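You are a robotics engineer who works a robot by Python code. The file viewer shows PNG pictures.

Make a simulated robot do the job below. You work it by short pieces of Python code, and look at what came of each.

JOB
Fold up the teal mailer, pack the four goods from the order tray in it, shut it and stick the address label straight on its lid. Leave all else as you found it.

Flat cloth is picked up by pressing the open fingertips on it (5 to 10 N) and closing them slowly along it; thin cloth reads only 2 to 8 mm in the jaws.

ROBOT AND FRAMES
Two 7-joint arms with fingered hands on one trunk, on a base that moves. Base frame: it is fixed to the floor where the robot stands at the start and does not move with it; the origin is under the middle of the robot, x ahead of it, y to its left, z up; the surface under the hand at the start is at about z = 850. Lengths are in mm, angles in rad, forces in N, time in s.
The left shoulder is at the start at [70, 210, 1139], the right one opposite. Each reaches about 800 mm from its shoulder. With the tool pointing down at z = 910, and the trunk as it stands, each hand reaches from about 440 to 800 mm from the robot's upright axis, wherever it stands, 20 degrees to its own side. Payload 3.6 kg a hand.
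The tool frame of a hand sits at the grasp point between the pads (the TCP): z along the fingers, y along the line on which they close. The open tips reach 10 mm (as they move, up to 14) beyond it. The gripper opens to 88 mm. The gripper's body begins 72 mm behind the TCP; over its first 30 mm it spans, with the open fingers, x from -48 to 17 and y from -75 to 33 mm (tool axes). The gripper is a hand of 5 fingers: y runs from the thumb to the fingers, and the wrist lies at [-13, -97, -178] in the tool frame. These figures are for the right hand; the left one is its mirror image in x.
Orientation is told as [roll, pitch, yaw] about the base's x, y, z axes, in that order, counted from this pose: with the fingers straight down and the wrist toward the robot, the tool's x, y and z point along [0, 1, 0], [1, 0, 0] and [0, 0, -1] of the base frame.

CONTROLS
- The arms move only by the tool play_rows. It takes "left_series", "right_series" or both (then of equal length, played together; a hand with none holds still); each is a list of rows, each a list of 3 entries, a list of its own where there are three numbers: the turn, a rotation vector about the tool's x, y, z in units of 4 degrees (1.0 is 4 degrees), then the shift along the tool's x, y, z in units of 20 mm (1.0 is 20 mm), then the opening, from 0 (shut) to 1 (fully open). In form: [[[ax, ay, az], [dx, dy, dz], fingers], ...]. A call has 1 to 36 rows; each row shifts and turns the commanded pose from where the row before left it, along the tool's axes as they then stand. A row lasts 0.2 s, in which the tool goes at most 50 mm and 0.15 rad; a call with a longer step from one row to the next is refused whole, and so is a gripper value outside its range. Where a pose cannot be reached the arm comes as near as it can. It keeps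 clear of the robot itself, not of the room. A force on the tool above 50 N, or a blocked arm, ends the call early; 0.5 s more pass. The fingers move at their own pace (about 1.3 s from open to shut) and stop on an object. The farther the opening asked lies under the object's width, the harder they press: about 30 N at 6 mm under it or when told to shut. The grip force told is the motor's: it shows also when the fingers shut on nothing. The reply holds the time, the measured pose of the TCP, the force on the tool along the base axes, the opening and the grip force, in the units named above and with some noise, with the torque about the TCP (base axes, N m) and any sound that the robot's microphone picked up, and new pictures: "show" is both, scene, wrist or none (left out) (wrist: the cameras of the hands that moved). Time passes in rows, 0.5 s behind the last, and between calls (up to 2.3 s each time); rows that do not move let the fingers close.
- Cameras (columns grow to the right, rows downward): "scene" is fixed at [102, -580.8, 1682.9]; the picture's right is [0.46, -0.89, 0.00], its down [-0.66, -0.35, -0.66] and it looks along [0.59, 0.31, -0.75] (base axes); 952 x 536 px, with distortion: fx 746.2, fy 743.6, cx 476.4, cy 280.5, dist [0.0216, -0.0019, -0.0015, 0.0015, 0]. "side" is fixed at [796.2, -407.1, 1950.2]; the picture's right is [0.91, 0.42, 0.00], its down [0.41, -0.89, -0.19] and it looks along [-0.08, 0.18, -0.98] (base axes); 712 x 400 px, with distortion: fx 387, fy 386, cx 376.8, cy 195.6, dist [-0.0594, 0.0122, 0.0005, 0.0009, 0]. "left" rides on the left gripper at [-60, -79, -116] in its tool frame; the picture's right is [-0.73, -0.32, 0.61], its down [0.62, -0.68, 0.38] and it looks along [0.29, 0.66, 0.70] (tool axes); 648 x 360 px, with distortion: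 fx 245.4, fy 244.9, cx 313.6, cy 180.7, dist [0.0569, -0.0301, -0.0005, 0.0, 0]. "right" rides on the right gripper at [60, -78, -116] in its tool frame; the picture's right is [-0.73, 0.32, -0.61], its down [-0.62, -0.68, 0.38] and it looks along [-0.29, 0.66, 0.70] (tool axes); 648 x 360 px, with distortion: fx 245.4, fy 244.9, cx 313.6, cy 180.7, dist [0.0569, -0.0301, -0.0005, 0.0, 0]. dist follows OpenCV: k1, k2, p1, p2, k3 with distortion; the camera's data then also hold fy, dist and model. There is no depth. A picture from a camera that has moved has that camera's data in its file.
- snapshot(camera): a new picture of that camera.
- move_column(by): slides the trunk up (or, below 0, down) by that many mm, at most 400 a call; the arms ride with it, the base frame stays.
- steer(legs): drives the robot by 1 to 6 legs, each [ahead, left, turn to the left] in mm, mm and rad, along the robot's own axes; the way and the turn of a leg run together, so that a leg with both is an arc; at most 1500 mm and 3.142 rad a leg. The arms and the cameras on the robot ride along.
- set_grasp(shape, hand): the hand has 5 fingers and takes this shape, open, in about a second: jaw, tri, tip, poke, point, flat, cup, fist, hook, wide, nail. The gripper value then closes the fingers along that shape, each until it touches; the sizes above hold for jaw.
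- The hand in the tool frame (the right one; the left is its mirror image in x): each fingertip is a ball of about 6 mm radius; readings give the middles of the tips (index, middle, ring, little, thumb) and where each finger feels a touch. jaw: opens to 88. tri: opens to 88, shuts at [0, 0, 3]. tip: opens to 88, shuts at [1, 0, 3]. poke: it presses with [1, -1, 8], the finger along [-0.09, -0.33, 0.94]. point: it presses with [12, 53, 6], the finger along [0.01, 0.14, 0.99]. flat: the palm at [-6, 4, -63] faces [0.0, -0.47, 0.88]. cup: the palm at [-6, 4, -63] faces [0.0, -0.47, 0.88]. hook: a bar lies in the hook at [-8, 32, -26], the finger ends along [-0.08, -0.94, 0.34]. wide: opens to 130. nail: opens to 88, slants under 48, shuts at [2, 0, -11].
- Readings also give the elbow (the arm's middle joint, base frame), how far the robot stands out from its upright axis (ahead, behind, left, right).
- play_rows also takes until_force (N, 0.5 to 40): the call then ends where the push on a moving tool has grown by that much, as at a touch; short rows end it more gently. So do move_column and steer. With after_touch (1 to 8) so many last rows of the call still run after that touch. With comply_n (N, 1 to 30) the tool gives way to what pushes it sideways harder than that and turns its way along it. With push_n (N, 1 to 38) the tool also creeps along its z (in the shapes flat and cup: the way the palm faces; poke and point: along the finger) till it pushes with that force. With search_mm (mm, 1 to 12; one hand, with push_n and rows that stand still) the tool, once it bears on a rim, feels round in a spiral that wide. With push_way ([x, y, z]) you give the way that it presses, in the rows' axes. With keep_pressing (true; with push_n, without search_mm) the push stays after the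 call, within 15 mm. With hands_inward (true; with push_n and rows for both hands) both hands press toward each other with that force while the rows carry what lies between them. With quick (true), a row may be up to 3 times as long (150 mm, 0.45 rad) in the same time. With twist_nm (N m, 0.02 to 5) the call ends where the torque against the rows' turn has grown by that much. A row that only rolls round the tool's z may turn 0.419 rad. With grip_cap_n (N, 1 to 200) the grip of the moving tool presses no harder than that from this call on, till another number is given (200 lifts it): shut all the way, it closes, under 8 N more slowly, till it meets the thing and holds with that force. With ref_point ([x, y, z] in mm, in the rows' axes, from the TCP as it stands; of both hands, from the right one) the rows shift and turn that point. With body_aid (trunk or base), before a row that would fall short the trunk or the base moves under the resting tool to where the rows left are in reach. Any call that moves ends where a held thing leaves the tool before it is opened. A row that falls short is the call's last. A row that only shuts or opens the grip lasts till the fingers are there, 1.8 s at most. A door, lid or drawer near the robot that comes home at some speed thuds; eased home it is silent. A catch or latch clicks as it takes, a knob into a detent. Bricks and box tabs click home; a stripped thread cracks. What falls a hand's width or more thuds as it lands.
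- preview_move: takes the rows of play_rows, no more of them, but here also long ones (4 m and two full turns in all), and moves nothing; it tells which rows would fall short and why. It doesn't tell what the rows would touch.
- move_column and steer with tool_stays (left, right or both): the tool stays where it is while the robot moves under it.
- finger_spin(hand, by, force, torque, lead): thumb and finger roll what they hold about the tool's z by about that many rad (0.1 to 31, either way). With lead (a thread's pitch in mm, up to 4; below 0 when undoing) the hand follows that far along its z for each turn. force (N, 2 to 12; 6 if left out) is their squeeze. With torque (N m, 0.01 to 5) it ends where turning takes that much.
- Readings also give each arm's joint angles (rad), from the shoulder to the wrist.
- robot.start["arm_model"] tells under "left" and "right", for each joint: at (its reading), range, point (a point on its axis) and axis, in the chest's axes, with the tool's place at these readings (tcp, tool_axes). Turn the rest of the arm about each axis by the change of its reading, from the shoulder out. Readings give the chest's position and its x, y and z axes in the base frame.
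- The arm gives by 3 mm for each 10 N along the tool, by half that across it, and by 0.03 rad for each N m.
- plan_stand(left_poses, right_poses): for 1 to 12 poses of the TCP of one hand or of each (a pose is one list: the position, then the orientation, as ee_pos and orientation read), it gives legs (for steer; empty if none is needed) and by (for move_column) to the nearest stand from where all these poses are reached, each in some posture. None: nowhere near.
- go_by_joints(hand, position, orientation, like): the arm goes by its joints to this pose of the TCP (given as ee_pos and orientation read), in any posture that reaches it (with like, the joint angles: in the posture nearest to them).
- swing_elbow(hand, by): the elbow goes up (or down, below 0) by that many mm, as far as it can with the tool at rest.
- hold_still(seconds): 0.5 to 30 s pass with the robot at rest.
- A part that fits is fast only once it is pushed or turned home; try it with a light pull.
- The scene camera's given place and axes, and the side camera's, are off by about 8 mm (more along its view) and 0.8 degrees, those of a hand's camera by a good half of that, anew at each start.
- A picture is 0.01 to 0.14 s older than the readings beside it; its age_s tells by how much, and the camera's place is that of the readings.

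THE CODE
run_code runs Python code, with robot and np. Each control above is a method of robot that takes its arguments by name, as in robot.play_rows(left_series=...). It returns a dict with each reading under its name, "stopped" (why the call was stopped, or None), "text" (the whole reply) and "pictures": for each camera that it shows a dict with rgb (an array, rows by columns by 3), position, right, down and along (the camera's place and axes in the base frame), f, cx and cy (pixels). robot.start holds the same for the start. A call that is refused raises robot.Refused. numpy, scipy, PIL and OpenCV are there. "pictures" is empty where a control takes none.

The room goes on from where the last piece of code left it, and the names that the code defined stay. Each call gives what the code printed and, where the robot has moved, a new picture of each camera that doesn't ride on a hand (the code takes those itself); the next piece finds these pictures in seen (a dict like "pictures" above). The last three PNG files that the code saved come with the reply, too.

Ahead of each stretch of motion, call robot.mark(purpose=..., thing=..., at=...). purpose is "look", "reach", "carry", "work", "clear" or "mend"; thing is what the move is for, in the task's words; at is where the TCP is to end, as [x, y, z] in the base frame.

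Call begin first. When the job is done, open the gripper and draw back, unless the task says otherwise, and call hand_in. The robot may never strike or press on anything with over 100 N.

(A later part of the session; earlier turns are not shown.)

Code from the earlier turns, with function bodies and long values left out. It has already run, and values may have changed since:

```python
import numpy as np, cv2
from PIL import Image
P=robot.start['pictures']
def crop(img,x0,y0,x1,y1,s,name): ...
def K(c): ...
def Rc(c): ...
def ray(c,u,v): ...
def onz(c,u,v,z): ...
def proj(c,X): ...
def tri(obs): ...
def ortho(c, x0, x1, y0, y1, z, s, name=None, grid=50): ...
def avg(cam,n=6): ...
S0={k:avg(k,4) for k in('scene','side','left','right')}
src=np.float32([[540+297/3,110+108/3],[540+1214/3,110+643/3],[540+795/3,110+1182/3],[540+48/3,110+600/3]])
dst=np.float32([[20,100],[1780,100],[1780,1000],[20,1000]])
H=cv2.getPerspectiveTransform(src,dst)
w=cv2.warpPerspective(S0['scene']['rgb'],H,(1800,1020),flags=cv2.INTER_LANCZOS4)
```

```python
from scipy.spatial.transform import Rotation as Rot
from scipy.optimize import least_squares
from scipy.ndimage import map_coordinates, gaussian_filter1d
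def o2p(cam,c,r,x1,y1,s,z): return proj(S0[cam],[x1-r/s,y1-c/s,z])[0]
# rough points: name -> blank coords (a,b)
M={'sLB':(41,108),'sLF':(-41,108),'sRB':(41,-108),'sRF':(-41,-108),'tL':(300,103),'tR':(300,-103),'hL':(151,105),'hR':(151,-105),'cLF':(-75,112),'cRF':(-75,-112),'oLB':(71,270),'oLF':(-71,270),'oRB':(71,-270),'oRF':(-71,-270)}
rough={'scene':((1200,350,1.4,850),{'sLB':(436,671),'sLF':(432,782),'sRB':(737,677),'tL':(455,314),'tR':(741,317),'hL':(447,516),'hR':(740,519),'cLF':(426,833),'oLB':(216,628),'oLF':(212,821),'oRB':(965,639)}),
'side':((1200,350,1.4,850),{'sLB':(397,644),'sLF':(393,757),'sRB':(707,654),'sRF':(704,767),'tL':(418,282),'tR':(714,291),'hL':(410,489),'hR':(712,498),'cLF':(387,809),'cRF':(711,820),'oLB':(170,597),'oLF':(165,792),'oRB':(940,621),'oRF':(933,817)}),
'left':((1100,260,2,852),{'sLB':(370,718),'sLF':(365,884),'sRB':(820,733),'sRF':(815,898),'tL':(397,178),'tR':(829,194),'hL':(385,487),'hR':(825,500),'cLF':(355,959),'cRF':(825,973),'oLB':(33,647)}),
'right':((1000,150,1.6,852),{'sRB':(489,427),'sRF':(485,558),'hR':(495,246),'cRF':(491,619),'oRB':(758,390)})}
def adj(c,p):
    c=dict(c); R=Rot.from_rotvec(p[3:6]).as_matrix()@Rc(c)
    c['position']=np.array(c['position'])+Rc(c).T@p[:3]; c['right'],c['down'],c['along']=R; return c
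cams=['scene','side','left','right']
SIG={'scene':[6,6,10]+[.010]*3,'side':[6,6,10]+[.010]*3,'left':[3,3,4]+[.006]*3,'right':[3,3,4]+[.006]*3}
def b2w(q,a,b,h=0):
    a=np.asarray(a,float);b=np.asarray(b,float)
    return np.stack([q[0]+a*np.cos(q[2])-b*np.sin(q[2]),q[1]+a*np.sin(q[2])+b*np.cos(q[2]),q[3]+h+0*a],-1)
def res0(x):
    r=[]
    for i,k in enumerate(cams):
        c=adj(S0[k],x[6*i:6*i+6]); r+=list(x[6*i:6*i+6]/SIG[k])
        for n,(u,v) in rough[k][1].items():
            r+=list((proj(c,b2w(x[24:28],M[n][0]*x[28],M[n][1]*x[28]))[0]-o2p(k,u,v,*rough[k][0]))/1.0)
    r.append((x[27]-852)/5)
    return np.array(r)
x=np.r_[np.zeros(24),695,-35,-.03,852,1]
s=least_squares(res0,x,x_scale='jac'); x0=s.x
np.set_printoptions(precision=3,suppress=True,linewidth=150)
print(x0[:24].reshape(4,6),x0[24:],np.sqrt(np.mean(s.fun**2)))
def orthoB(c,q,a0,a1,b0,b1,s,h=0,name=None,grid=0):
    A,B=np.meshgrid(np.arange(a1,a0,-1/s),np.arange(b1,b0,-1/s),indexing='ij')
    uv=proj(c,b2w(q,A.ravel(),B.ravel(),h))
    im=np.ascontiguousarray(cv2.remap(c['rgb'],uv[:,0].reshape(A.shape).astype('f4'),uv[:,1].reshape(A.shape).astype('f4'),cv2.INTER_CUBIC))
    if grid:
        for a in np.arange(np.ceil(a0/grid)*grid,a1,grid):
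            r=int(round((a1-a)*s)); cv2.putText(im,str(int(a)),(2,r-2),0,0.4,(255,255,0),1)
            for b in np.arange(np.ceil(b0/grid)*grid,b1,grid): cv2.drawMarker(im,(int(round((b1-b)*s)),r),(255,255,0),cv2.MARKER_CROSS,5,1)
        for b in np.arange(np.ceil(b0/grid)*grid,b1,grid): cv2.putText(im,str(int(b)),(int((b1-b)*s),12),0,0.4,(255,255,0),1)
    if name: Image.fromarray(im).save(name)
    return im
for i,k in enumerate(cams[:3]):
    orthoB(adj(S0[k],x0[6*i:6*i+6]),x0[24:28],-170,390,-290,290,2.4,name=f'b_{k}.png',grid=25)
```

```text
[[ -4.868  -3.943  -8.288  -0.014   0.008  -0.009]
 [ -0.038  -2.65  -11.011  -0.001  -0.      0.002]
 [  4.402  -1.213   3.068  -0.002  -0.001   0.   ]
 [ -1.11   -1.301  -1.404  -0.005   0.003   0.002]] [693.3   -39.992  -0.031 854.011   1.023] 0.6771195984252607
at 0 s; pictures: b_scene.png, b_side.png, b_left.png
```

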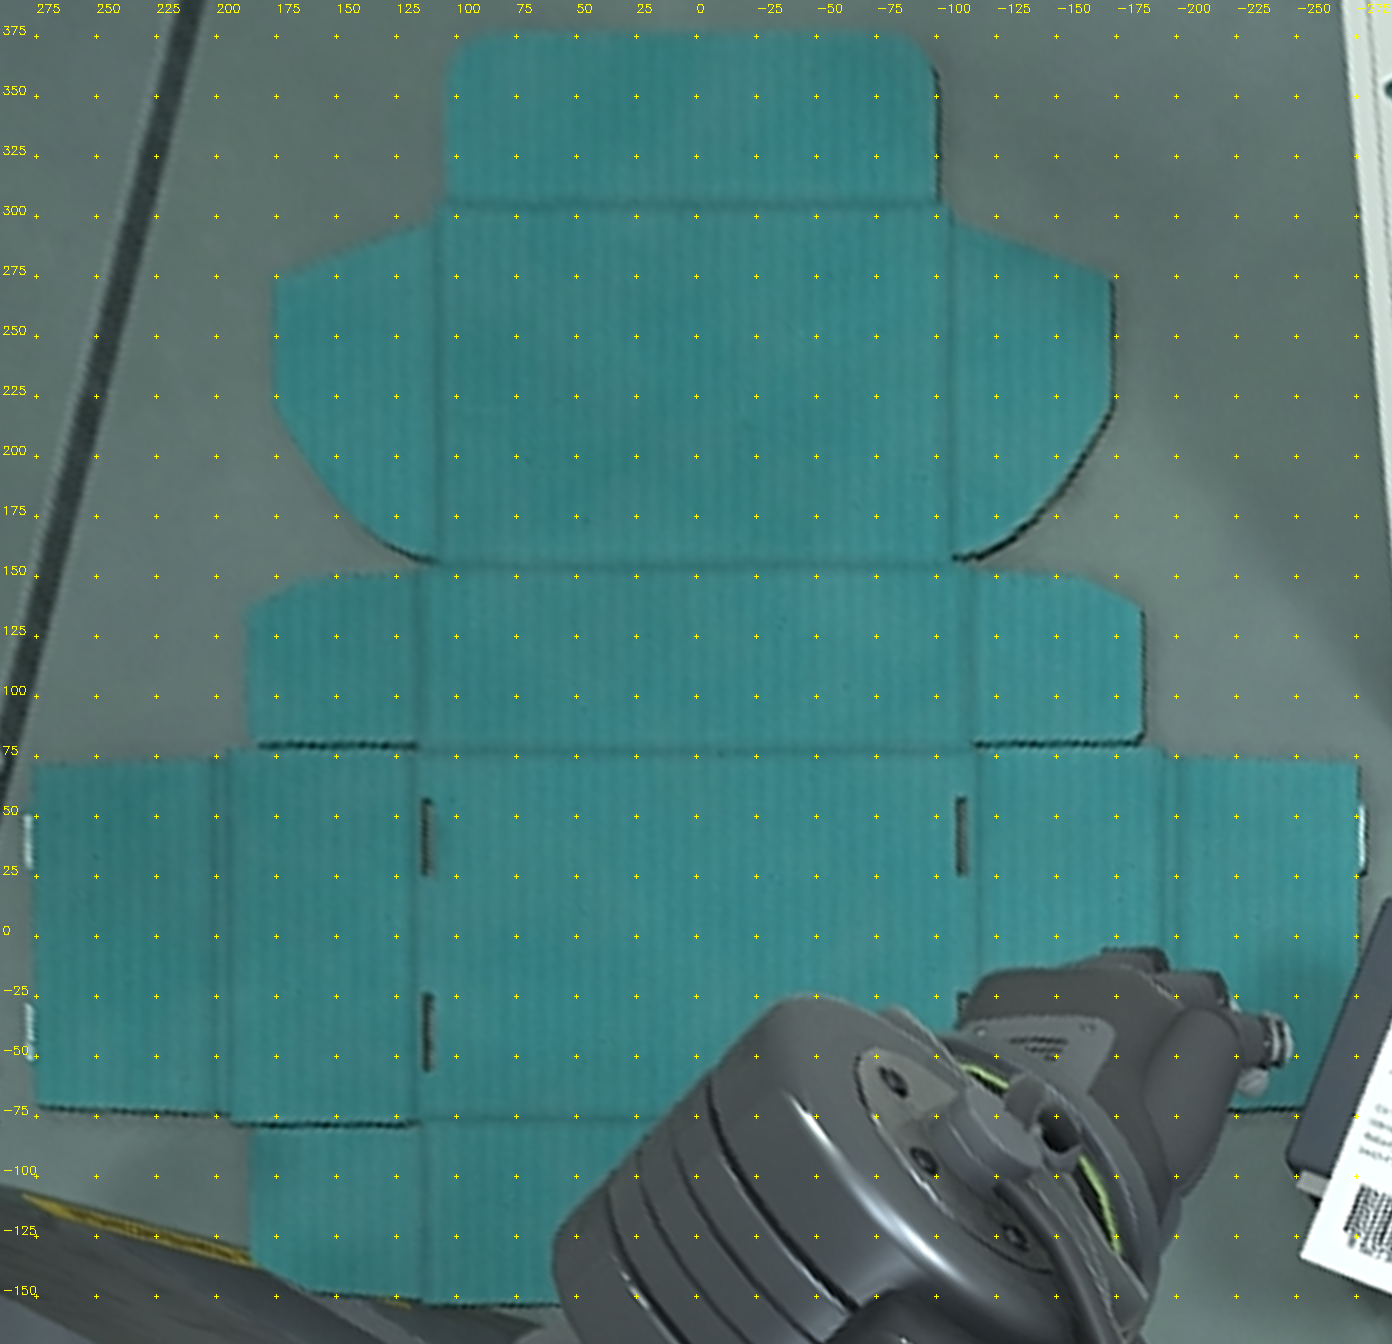

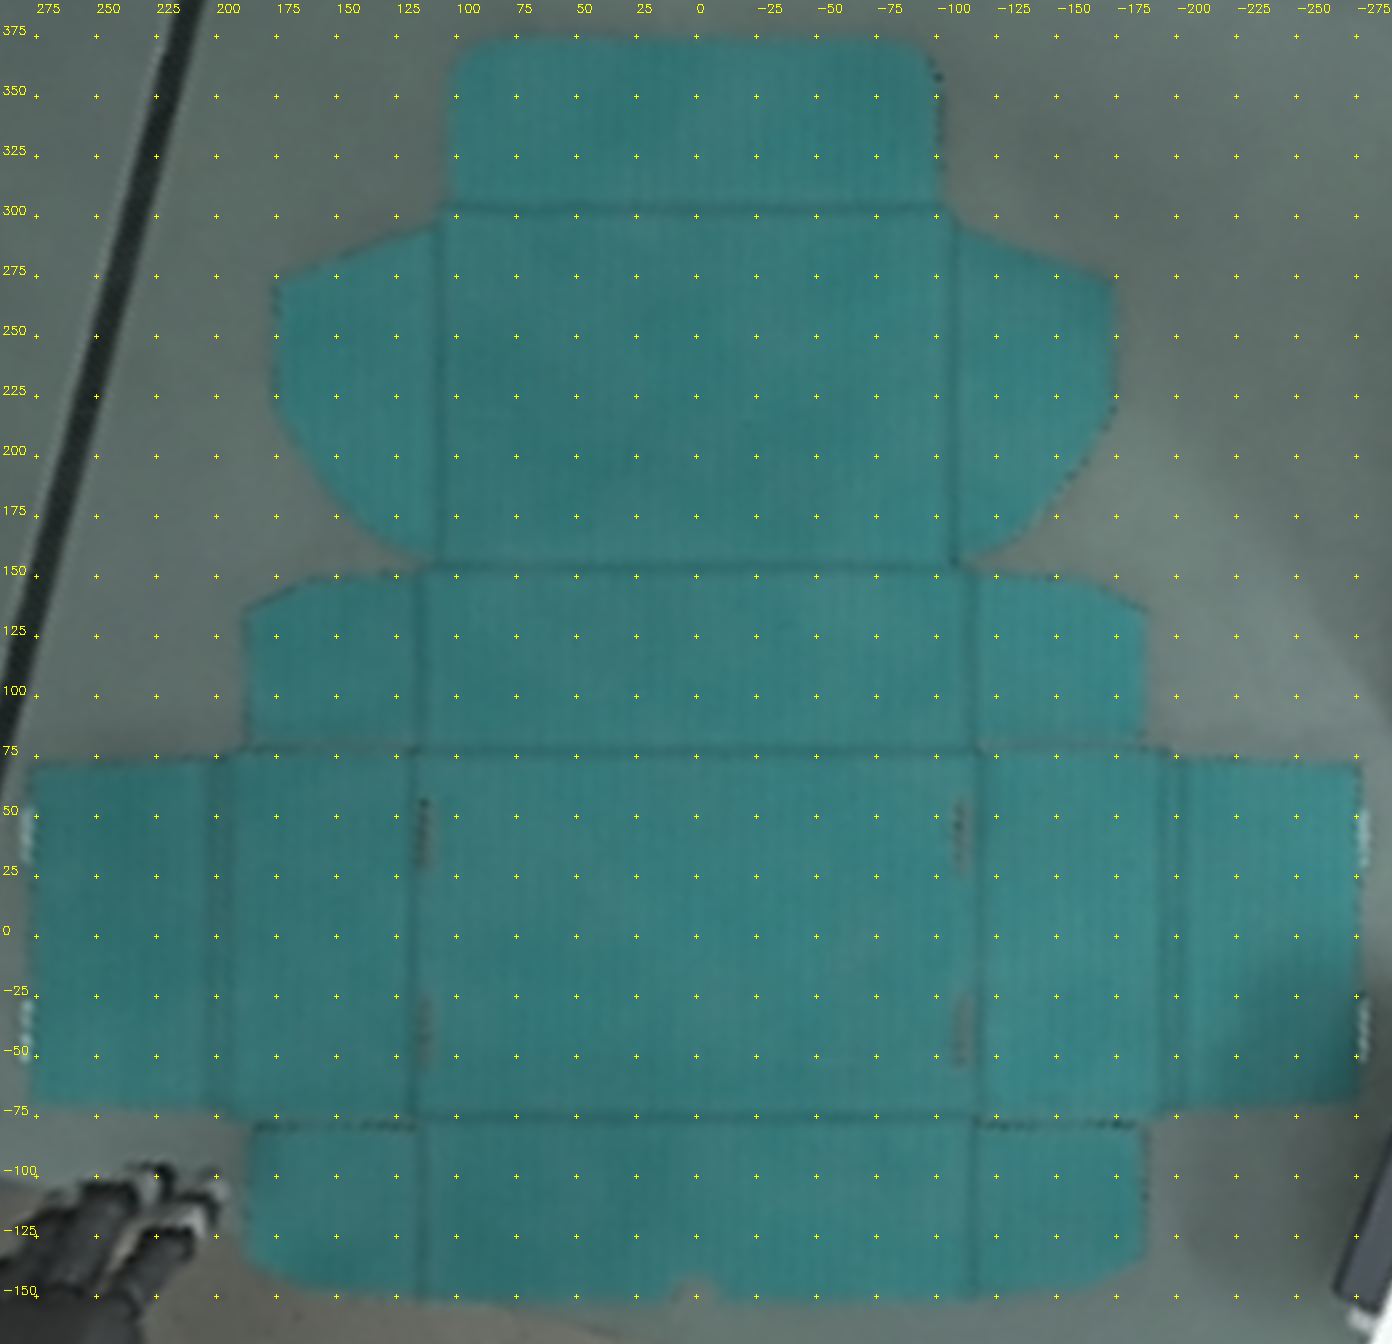

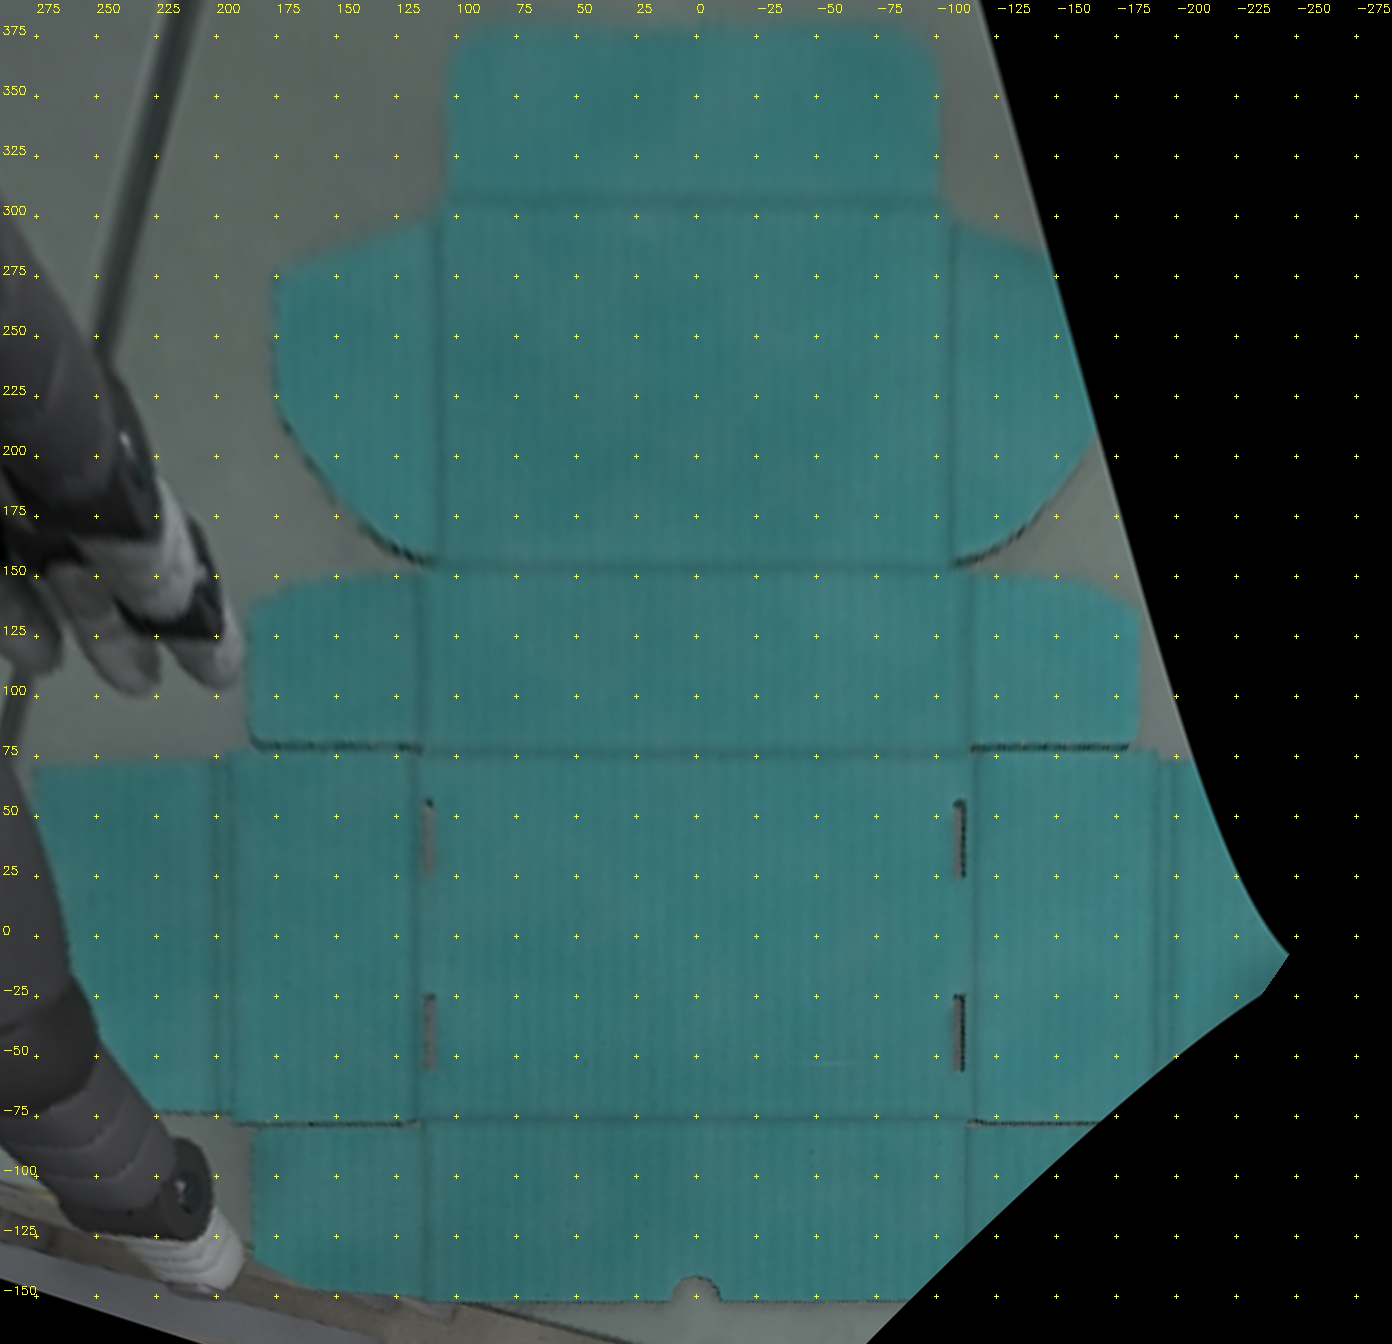

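```python
# crease-based refinement
names=['W','L','L1','L2','Hb','Ht','Le','Ll']
d0=np.array([76.7,117.3,193.5,201,154,305,114.5,107])
def lines(d):
    W,L,L1,L2,Hb,Ht,Le,Ll=d; out=[]
    for a,bb in((-W,105),(W,105),(Hb,98),(Ht,95)):
        for b0 in np.linspace(-bb,bb,7)[:-1]: out.append(('a',a,b0,b0+bb/3))
    for sg in(1,-1):
        out.append(('b',sg*L,-18,18))
        for r in((-70,-25),(-25,25),(25,70)):
            out.append(('b',sg*L1,*r)); out.append(('b',sg*L2,*r))
        for r in((-145,-115),(-115,-85),(85,115),(115,145)): out.append(('b',sg*Le,*r))
        for r in((165,205),(205,245),(245,290)): out.append(('b',sg*Ll,*r))
    return out
def meas(c,q,ln,w=3.0):
    t=np.linspace(ln[2],ln[3],40); o=np.arange(-w-1,w+1.01,.1)
    T,O=np.meshgrid(t,o,indexing='ij')
    X=b2w(q,ln[1]+O,T) if ln[0]=='a' else b2w(q,T,ln[1]+O)
    uv=proj(c,X.reshape(-1,3)); h,wd=c['rgb'].shape[:2]
    if uv.min()<2 or uv[:,0].max()>wd-3 or uv[:,1].max()>h-3: return None
    g=map_coordinates(c['rgb'][...,1].astype(float),[uv[:,1],uv[:,0]],order=3).reshape(T.shape)
    r=map_coordinates(c['rgb'][...,0].astype(float),[uv[:,1],uv[:,0]],order=1).reshape(T.shape)
    if (g-r).min()<25: return None
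    p=gaussian_filter1d(g.mean(0),5); p=p-np.linspace(p[0],p[-1],len(p)); i=p.argmin()
    if abs(o[i])>w-.3 or p[i]>-1.5: return None
    m=(ln[2]+ln[3])/2
    return proj(c,b2w(q,ln[1]+o[i],m) if ln[0]=='a' else b2w(q,m,ln[1]+o[i]))[0]
def w2b(q,X):
    X=np.asarray(X,float);d=X-np.array([q[0],q[1],q[3]]);c,s=np.cos(q[2]),np.sin(q[2])
    return np.stack([d[...,0]*c+d[...,1]*s,-d[...,0]*s+d[...,1]*c,d[...,2]],-1)
xx=np.r_[x0[:28],d0]
for it in range(2):
    obs=[]
    for i,k in enumerate(cams):
        c=adj(S0[k],xx[6*i:6*i+6])
        for j,ln in enumerate(lines(xx[28:])):
            m=meas(c,xx[24:28],ln)
            if m is not None: obs.append((i,j,m))
    def res1(x):
        r=[];cs=[adj(S0[k],x[6*i:6*i+6]) for i,k in enumerate(cams)];L=lines(x[28:])
        for i,k in enumerate(cams): r+=list(x[6*i:6*i+6]/SIG[k])
        r.append((x[27]-851.6)/4)
        for i,j,m in obs:
            p=w2b(x[24:28],onz(cs[i],*m,x[27])); r.append((p[0 if L[j][0]=='a' else 1]-L[j][1])/0.4)
        return np.array(r)
    s=least_squares(res1,xx,x_scale='jac',loss='soft_l1',f_scale=2); xx=s.x
print([sum(o[0]==i for o in obs) for i in range(4)],np.sqrt(np.mean(s.fun[25:]**2))*.4)
print(xx[:24].reshape(4,6),xx[24:28],dict(zip(names,xx[28:].round(1))))
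print(np.sqrt(np.diag(np.linalg.inv(s.jac.T@s.jac)))[24:])
crop(S0['left']['rgb'],220,130,390,360,6,'f1.png')
crop(S0['scene']['rgb'],0,80,260,250,5,'f2.png')
crop(S0['side']['rgb'],60,90,260,210,7,'f3.png')
```

```text
[41, 52, 49, 30] 0.1918882119645673
[[-2.408 -6.603 -8.348 -0.009  0.01  -0.011]
 [ 0.06  -4.265 -7.107  0.     0.003  0.002]
 [ 1.959 -2.734  0.309  0.005 -0.014 -0.002]
 [-3.461  1.105  1.576 -0.004  0.     0.003]] [690.245 -42.121  -0.031 853.195] {'W': np.float64(76.1), 'L': np.float64(117.7), 'L1': np.float64(194.0), 'L2': np.float64(201.1), 'Hb': np.float64(152.7), 'Ht': np.float64(301.5), 'Le': np.float64(114.5), 'Ll': np.float64(106.5)}
[2.975 2.636 0.004 2.908 0.494 0.776 1.248 1.294 0.998 1.992 0.742 0.697]
at 0 s; pictures: f1.png, f2.png, f3.png
```

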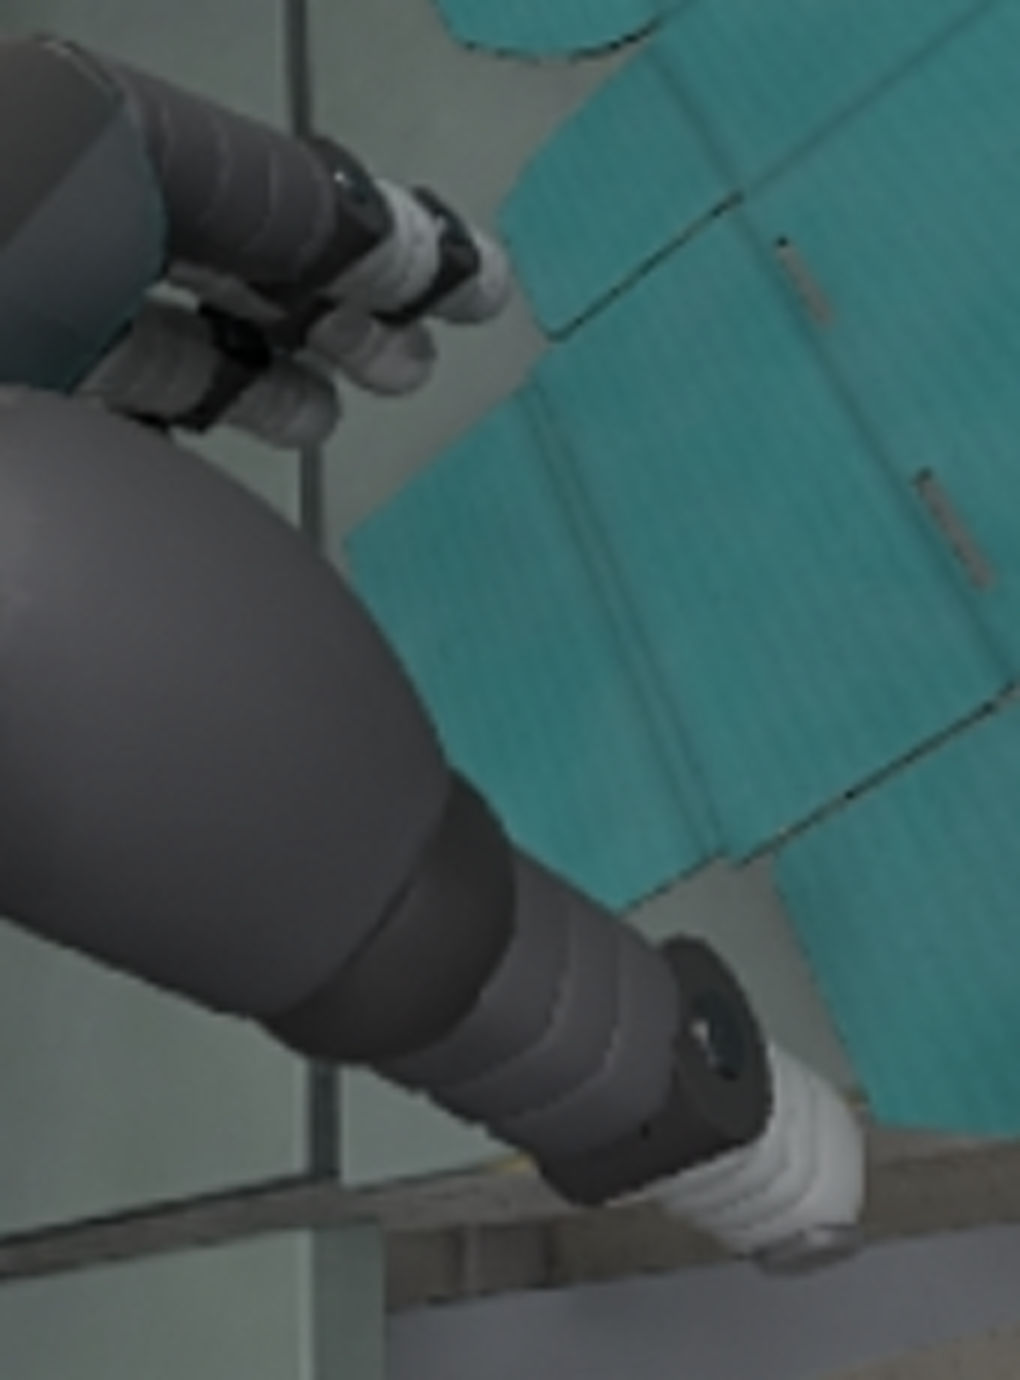

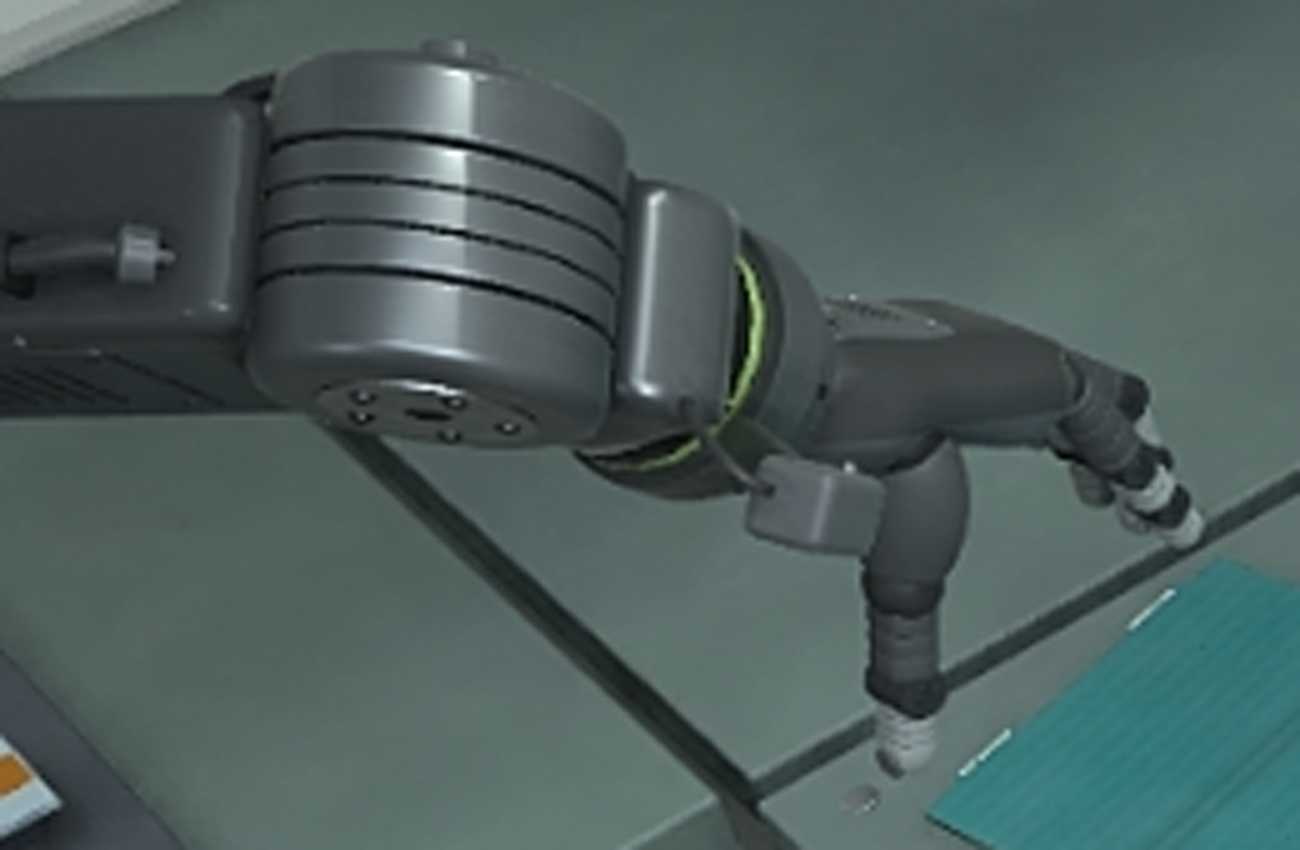

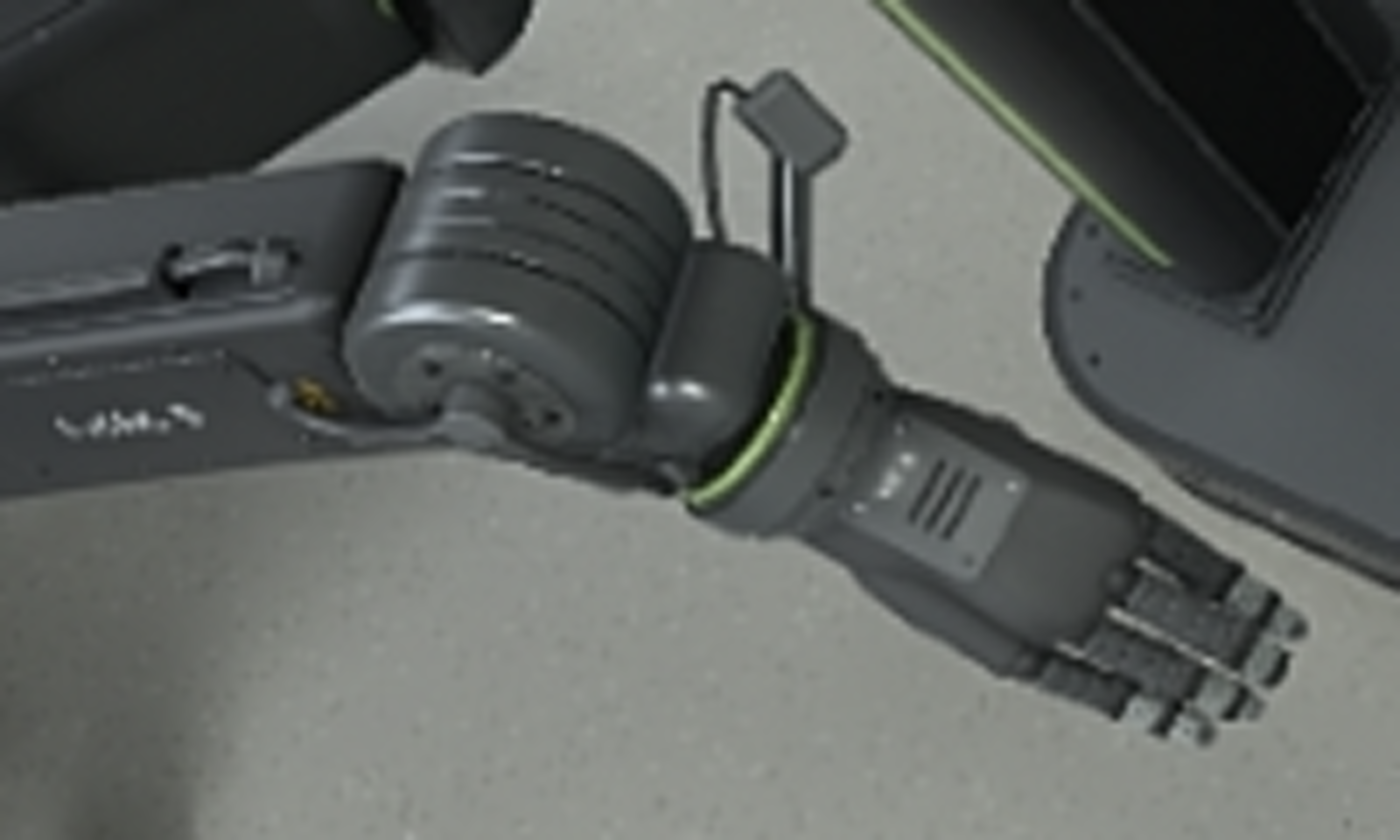

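```python
CAL={k:xx[6*i:6*i+6].copy() for i,k in enumerate(cams)}
Q=xx[24:28].copy()
C0={k:adj(S0[k],CAL[k]) for k in cams}
ortho(C0['side'],150,1250,-1000,450,851.5,1.0,'o_side.png')
R0=np.array([[0,1,0],[1,0,0],[0,0,-1.]]).T
def Rrpy(o): return Rot.from_euler('xyz',o).as_matrix()@R0
def rpyR(R): return Rot.from_matrix(R@R0.T).as_euler('xyz')
def Rax(ax,deg): 
    ax={'x':[1,0,0],'y':[0,1,0],'z':[0,0,1]}.get(ax,ax) if isinstance(ax,str) else ax
    ax=np.array(ax,float); return Rot.from_rotvec(ax/np.linalg.norm(ax)*np.radians(deg)).as_matrix()
AM=robot.start['arm_model']
def rod(k,t):
    Kx=np.array([[0,-k[2],k[1]],[k[2],0,-k[0]],[-k[1],k[0],0]]); return np.eye(3)+np.sin(t)*Kx+(1-np.cos(t))*Kx@Kx
def fk(h,q,full=False):
    m=AM[h]; R=np.eye(3); t=np.zeros(3); pts=[];axs=[]
    for i in range(7):
        k=np.array(m['axis'][i]);k=k/np.linalg.norm(k); p=np.array(m['point'][i])
        pts.append(R@p+t); axs.append(R@k)
        Ri=rod(k,q[i]-m['at'][i]); t=R@(p-Ri@p)+t; R=R@Ri
    P_=R@np.array(m['tcp'])+t; Rt=R@np.array(m['tool_axes']).T
    return (P_,Rt,np.array(pts),np.array(axs)) if full else (P_,Rt)
def ik(h,p,R,q0,chest,yaw=0,iters=80):
    Rz=Rax('z',np.degrees(yaw)); p=Rz.T@(np.array(p,float)-chest); R=Rz.T@R
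    q=np.array(q0,float); lo,hi=np.array(AM[h]['range']).T; mid=(lo+hi)/2; half=(hi-lo)/2
    for it in range(iters):
        P_,Rt,pts,axs=fk(h,q,True)
        e=np.r_[(p-P_)/300,Rot.from_matrix(R@Rt.T).as_rotvec()]
        J=np.vstack([np.cross(axs,P_-pts).T/300,axs.T])
        u=(q-mid)/half; g=-u**7*0.08 if it<iters-15 else 0*u
        Wt=np.ones(7)
        for _ in range(2):
            Jw=J*Wt; Jp=Jw.T@np.linalg.inv(Jw@Jw.T+1e-3*np.eye(6))
            dq=Jp@e+(np.eye(7)-Jp@Jw)@(g*Wt)
            bad=((q<=lo+1e-6)&(dq<0))|((q>=hi-1e-6)&(dq>0))
            if not bad.any(): break
            Wt[bad]=0
        n=np.abs(dq).max(); q=np.clip(q+dq*min(1,0.3/max(n,1e-9)),lo,hi)
    P_,Rt,pts,axs=fk(h,q,True)
    return q,np.linalg.norm(p-P_),np.linalg.norm(Rot.from_matrix(R@Rt.T).as_rotvec()),np.min(np.r_[q-lo,hi-q]),(pts@Rz.T+chest)
# printer corners (top) by triangulation
for n,ob in {'printer top back-left':[('scene',523,339),('side',160+530/3.5,40+563/3.5)],'printer top back-right':[('scene',587,397),('side',160+626/3.5,40+672/3.5)]}.items(): pass
crop(S0['scene']['rgb'],430,320,610,490,6,'p1.png')
crop(S0['side']['rgb'],170,180,350,380,6,'p2.png')
```

```text
at 0 s; pictures: o_side.png, p1.png, p2.png
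```

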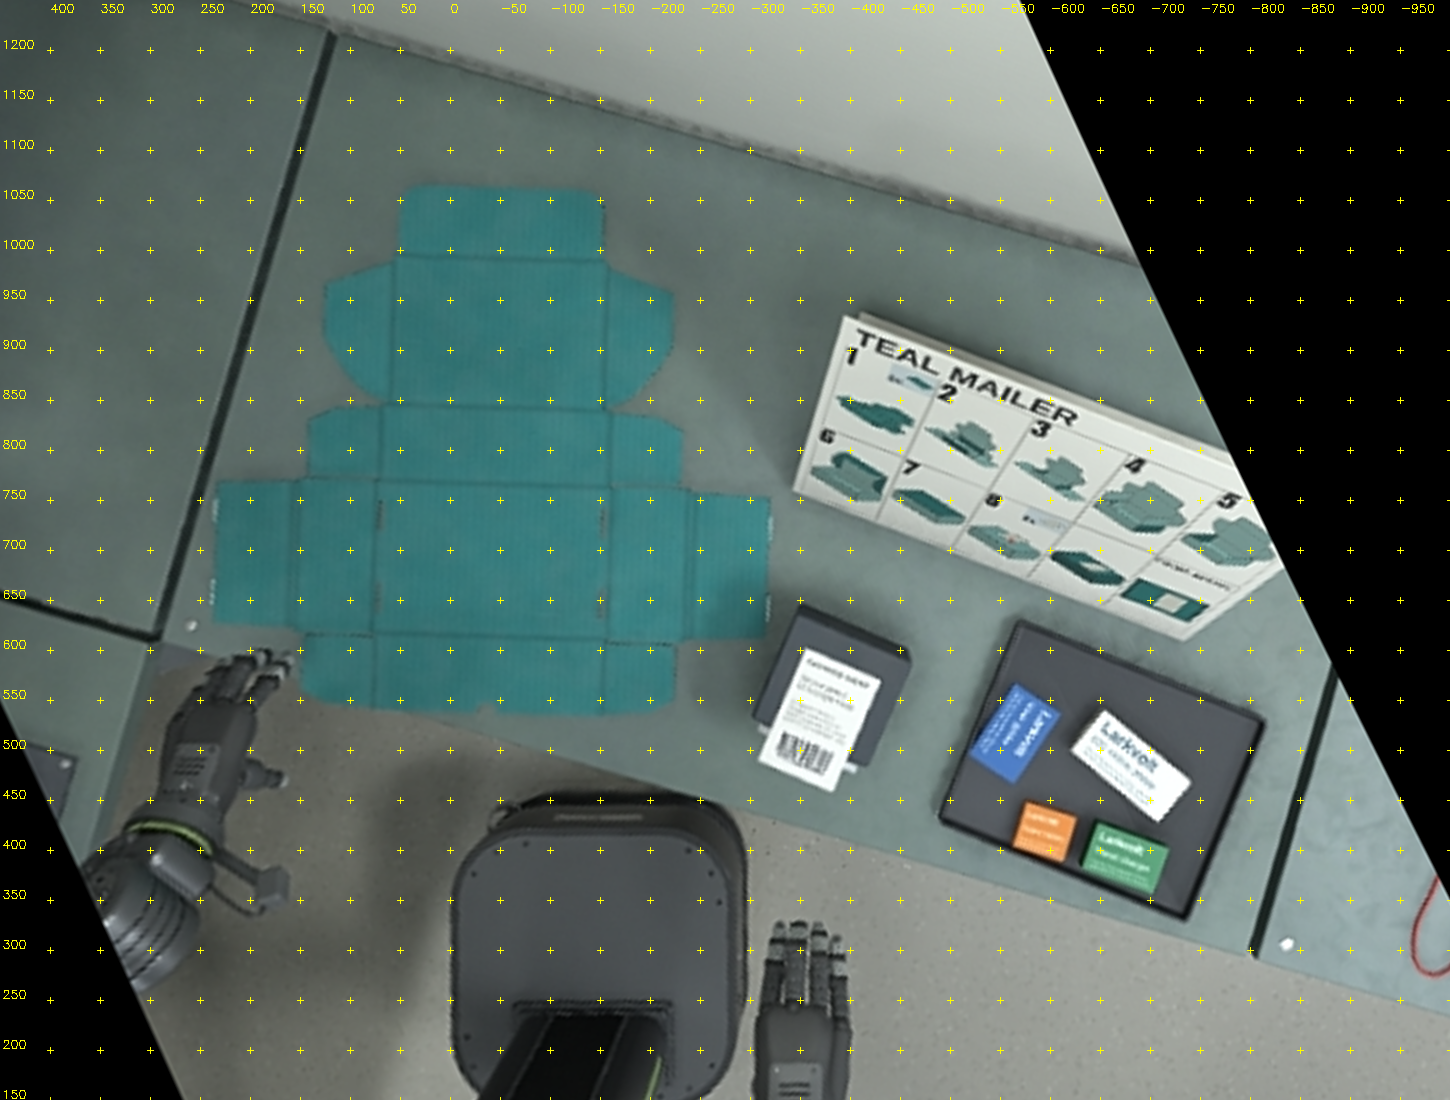

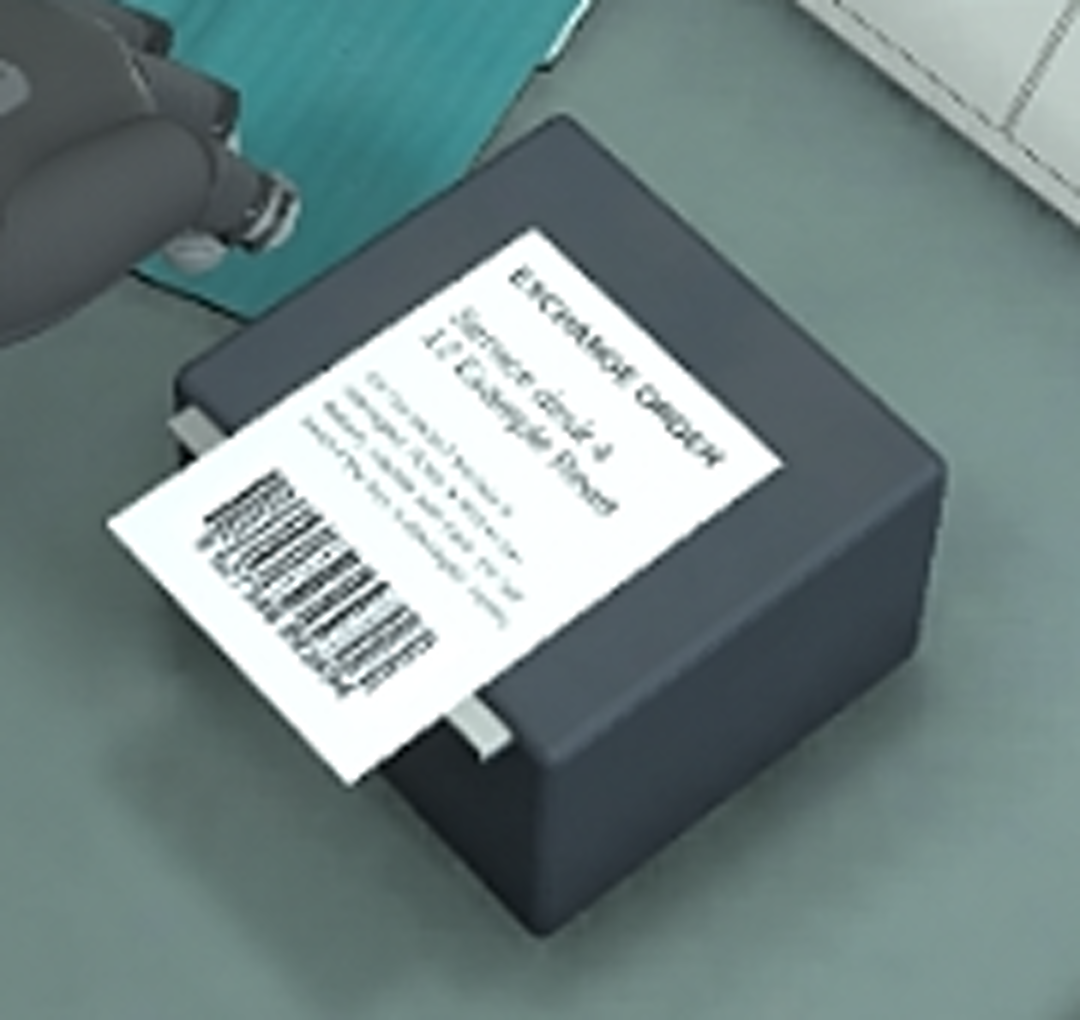

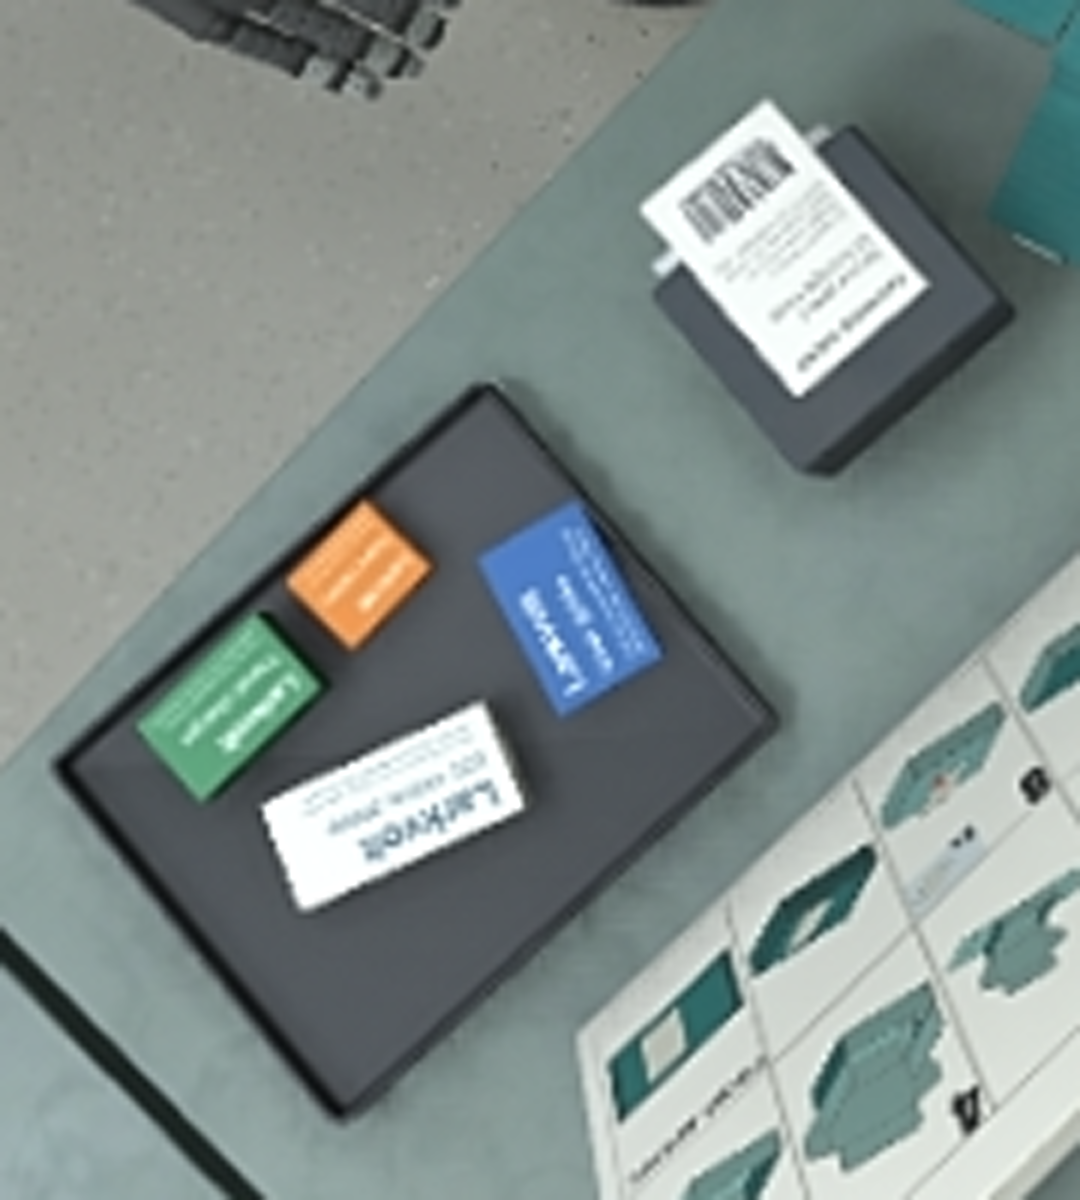

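```python
sc=lambda u,v:(C0['scene'],430+(u+.5)/6-.5,320+(v+.5)/6-.5)
sd=lambda u,v:(C0['side'],170+(u+.5)/6-.5,180+(v+.5)/6-.5)
LAB={}
for n,o in {'FL':[sc(107,523),sd(767,98)],'FR':[sc(349,786),sd(639,209)],'BR':[sc(784,464),sd(799,398)],'BL':[sc(535,227),sd(930,284)],'prFL':[sc(178,378),sd(853,125)],'prFR':[sc(548,758),sd(654,295)],'prBR':[sc(944,465),sd(808,466)],'prBL':[sc(562,115),sd(1003,300)]}.items():
    X,e=tri(o); LAB[n]=X; print(n,X.round(1),e)
print('card TL',tri([(C0['scene'],540+315/3,110+33/3),(C0['side'],160+928/3.5,40+873/3.5)]))
print('card BL',tri([(C0['scene'],540+31/3,110+598/3),(C0['side'],160+757/3.5,40+724/3.5)]))
print('card BR',tri([(C0['scene'],540+805/3,110+1212/3),(C0['side'],160+372/3.5,40+1090/3.5)]))
qL=np.array(robot.start['left_joint angles']);qR=np.array(robot.start['right_joint angles'])
def ori(yaw=0,pitch=0,roll=0): 
    # pitch>0: fingers swing forward (away from the wrist side); applied in the hand's own heading
    return Rax('z',yaw)@Rax('y',-pitch)@Rax('x',roll)@R0
tests=[('right',[443,-60,865],0),('right',[540,-60,865],0),('right',[690,-42,865],0),('right',[690,-150,880],90),('right',[690,-250,930],90),('right',[800,-250,865],90),('right',[690,70,900],90),('right',[850,-180,865],0),('right',[766,-42,1170],0),
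('left',[690,0,865],0),('left',[690,0,865],-90),('left',[690,330,865],-90),('left',[800,250,865],-90),('left',[850,100,865],0),('left',[690,70,900],-90),('left',[690,-150,900],-90)]
for dx in(0,100,170):
  for dz in(0,100,200):
    out=[]
    for h,p,yw in tests:
        q,e1,e2,m,_=ik(h,p,ori(yw),qL if h=='left' else qL,np.array([3+dx,-40,1140+dz]))
        out.append('%4.2f'%m if e1<2 and e2<.01 else ' -- ')
    print(dx,dz,' '.join(out))
```

```text
FL [ 510.5 -313.8  925.6] [array([-0. ,  0.1]), array([-0., -0.])]
FR [ 480.8 -383.5  924.1] [array([0.3, 0.1]), array([ 0. , -0.1])]
BR [ 585.5 -428.7  924.3] [array([0. , 0.1]), array([ 0., -0.])]
BL [ 615.8 -358.6  924.9] [array([-0.2,  0. ]), array([-0. ,  0.1])]
prFL [ 550.6 -308.   920.4] [array([-0.1,  0. ]), array([-0.,  0.])]
prFR [ 504.6 -414.9  922.3] [array([0.6, 0.2]), array([ 0.1, -0.3])]
prBR [ 602.3 -455.4  920. ] [array([-1.2, -0.2]), array([-0.1,  0.5])]
prBL [ 648.  -350.5  921.4] [array([0.2, 0.1]), array([ 0. , -0.1])]
card TL (array([ 902.455, -396.354, 1112.449]), [array([-0.2,  0.1]), array([-0. ,  0.1])])
card BL (array([ 761.731, -343.403,  855.206]), [array([0.4, 0.1]), array([ 0. , -0.2])])
card BR (array([ 610.924, -732.619,  854.302]), [array([-2.1, -0.3]), array([-0.3,  0.8])])
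0 0 0.16 0.23 0.41  --   --   --   --   --   --  0.42  --   --   --   --   --   -- 
0 100 0.10 0.26 0.33  --   --   --   --   --   --  0.47  --   --   --   --   --   -- 
0 200 0.17 0.40  --   --   --   --   --   --   --   --   --   --   --   --   --   -- 
100 0 0.10 0.16 0.28 0.26 0.12  --  0.30 0.47 0.15 0.29 0.31  --   --  0.47 0.24 0.30
100 100 0.00 0.10 0.34 0.32 0.20  --  0.19  --  0.24 0.36 0.37  --   --   --  0.31 0.16
100 200 0.00 0.16 0.52 0.16 0.21  --   --   --  0.29 0.54  --   --   --   --  0.32  -- 
170 0  --  0.12 0.22 0.38 0.22 0.05 0.44 0.46 0.19 0.22 0.44 0.08  --  0.45 0.35 0.44
170 100 0.00 0.01 0.22 0.48 0.33  --  0.52 0.62 0.25 0.23 0.54 0.14  --  0.62 0.46 0.51
170 200  --  0.00 0.34 0.54 0.41  --  0.38 0.43 0.27 0.36 0.60  --   --  0.42 0.54 0.37
at 0 s; pictures: none, as the robot has not moved
```

```python
print('leg foot (right cam)',onz(C0['right'],63/2,(1047-720)/2,0), 'scene',onz(C0['scene'],236,488,0))
print('left cam leg',onz(C0['left'],850/2,672/2,0))
a=ortho(C0['right'],-100,1200,-800,700,0,0.5,grid=100); b=ortho(C0['scene'],-100,1200,-800,700,0,0.5,grid=100)
c_=ortho(C0['left'],-100,1200,-800,700,0,0.5,grid=100); d=ortho(C0['side'],-400,900,-800,700,100,0.5,grid=100)
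Image.fromarray(np.vstack([np.hstack([a,b]),np.hstack([c_,d])])).save('floor.png')
crop(S0['scene']['rgb'],0,200,400,536,3,'u1.png')
crop(S0['side']['rgb'],80,0,400,200,4,'u2.png')
```

```text
leg foot (right cam) [630.792 232.717   0.   ] scene [566.64 355.28   0.  ]
left cam leg [572.969 342.061   0.   ]
at 0 s; pictures: floor.png, u1.png, u2.png
```

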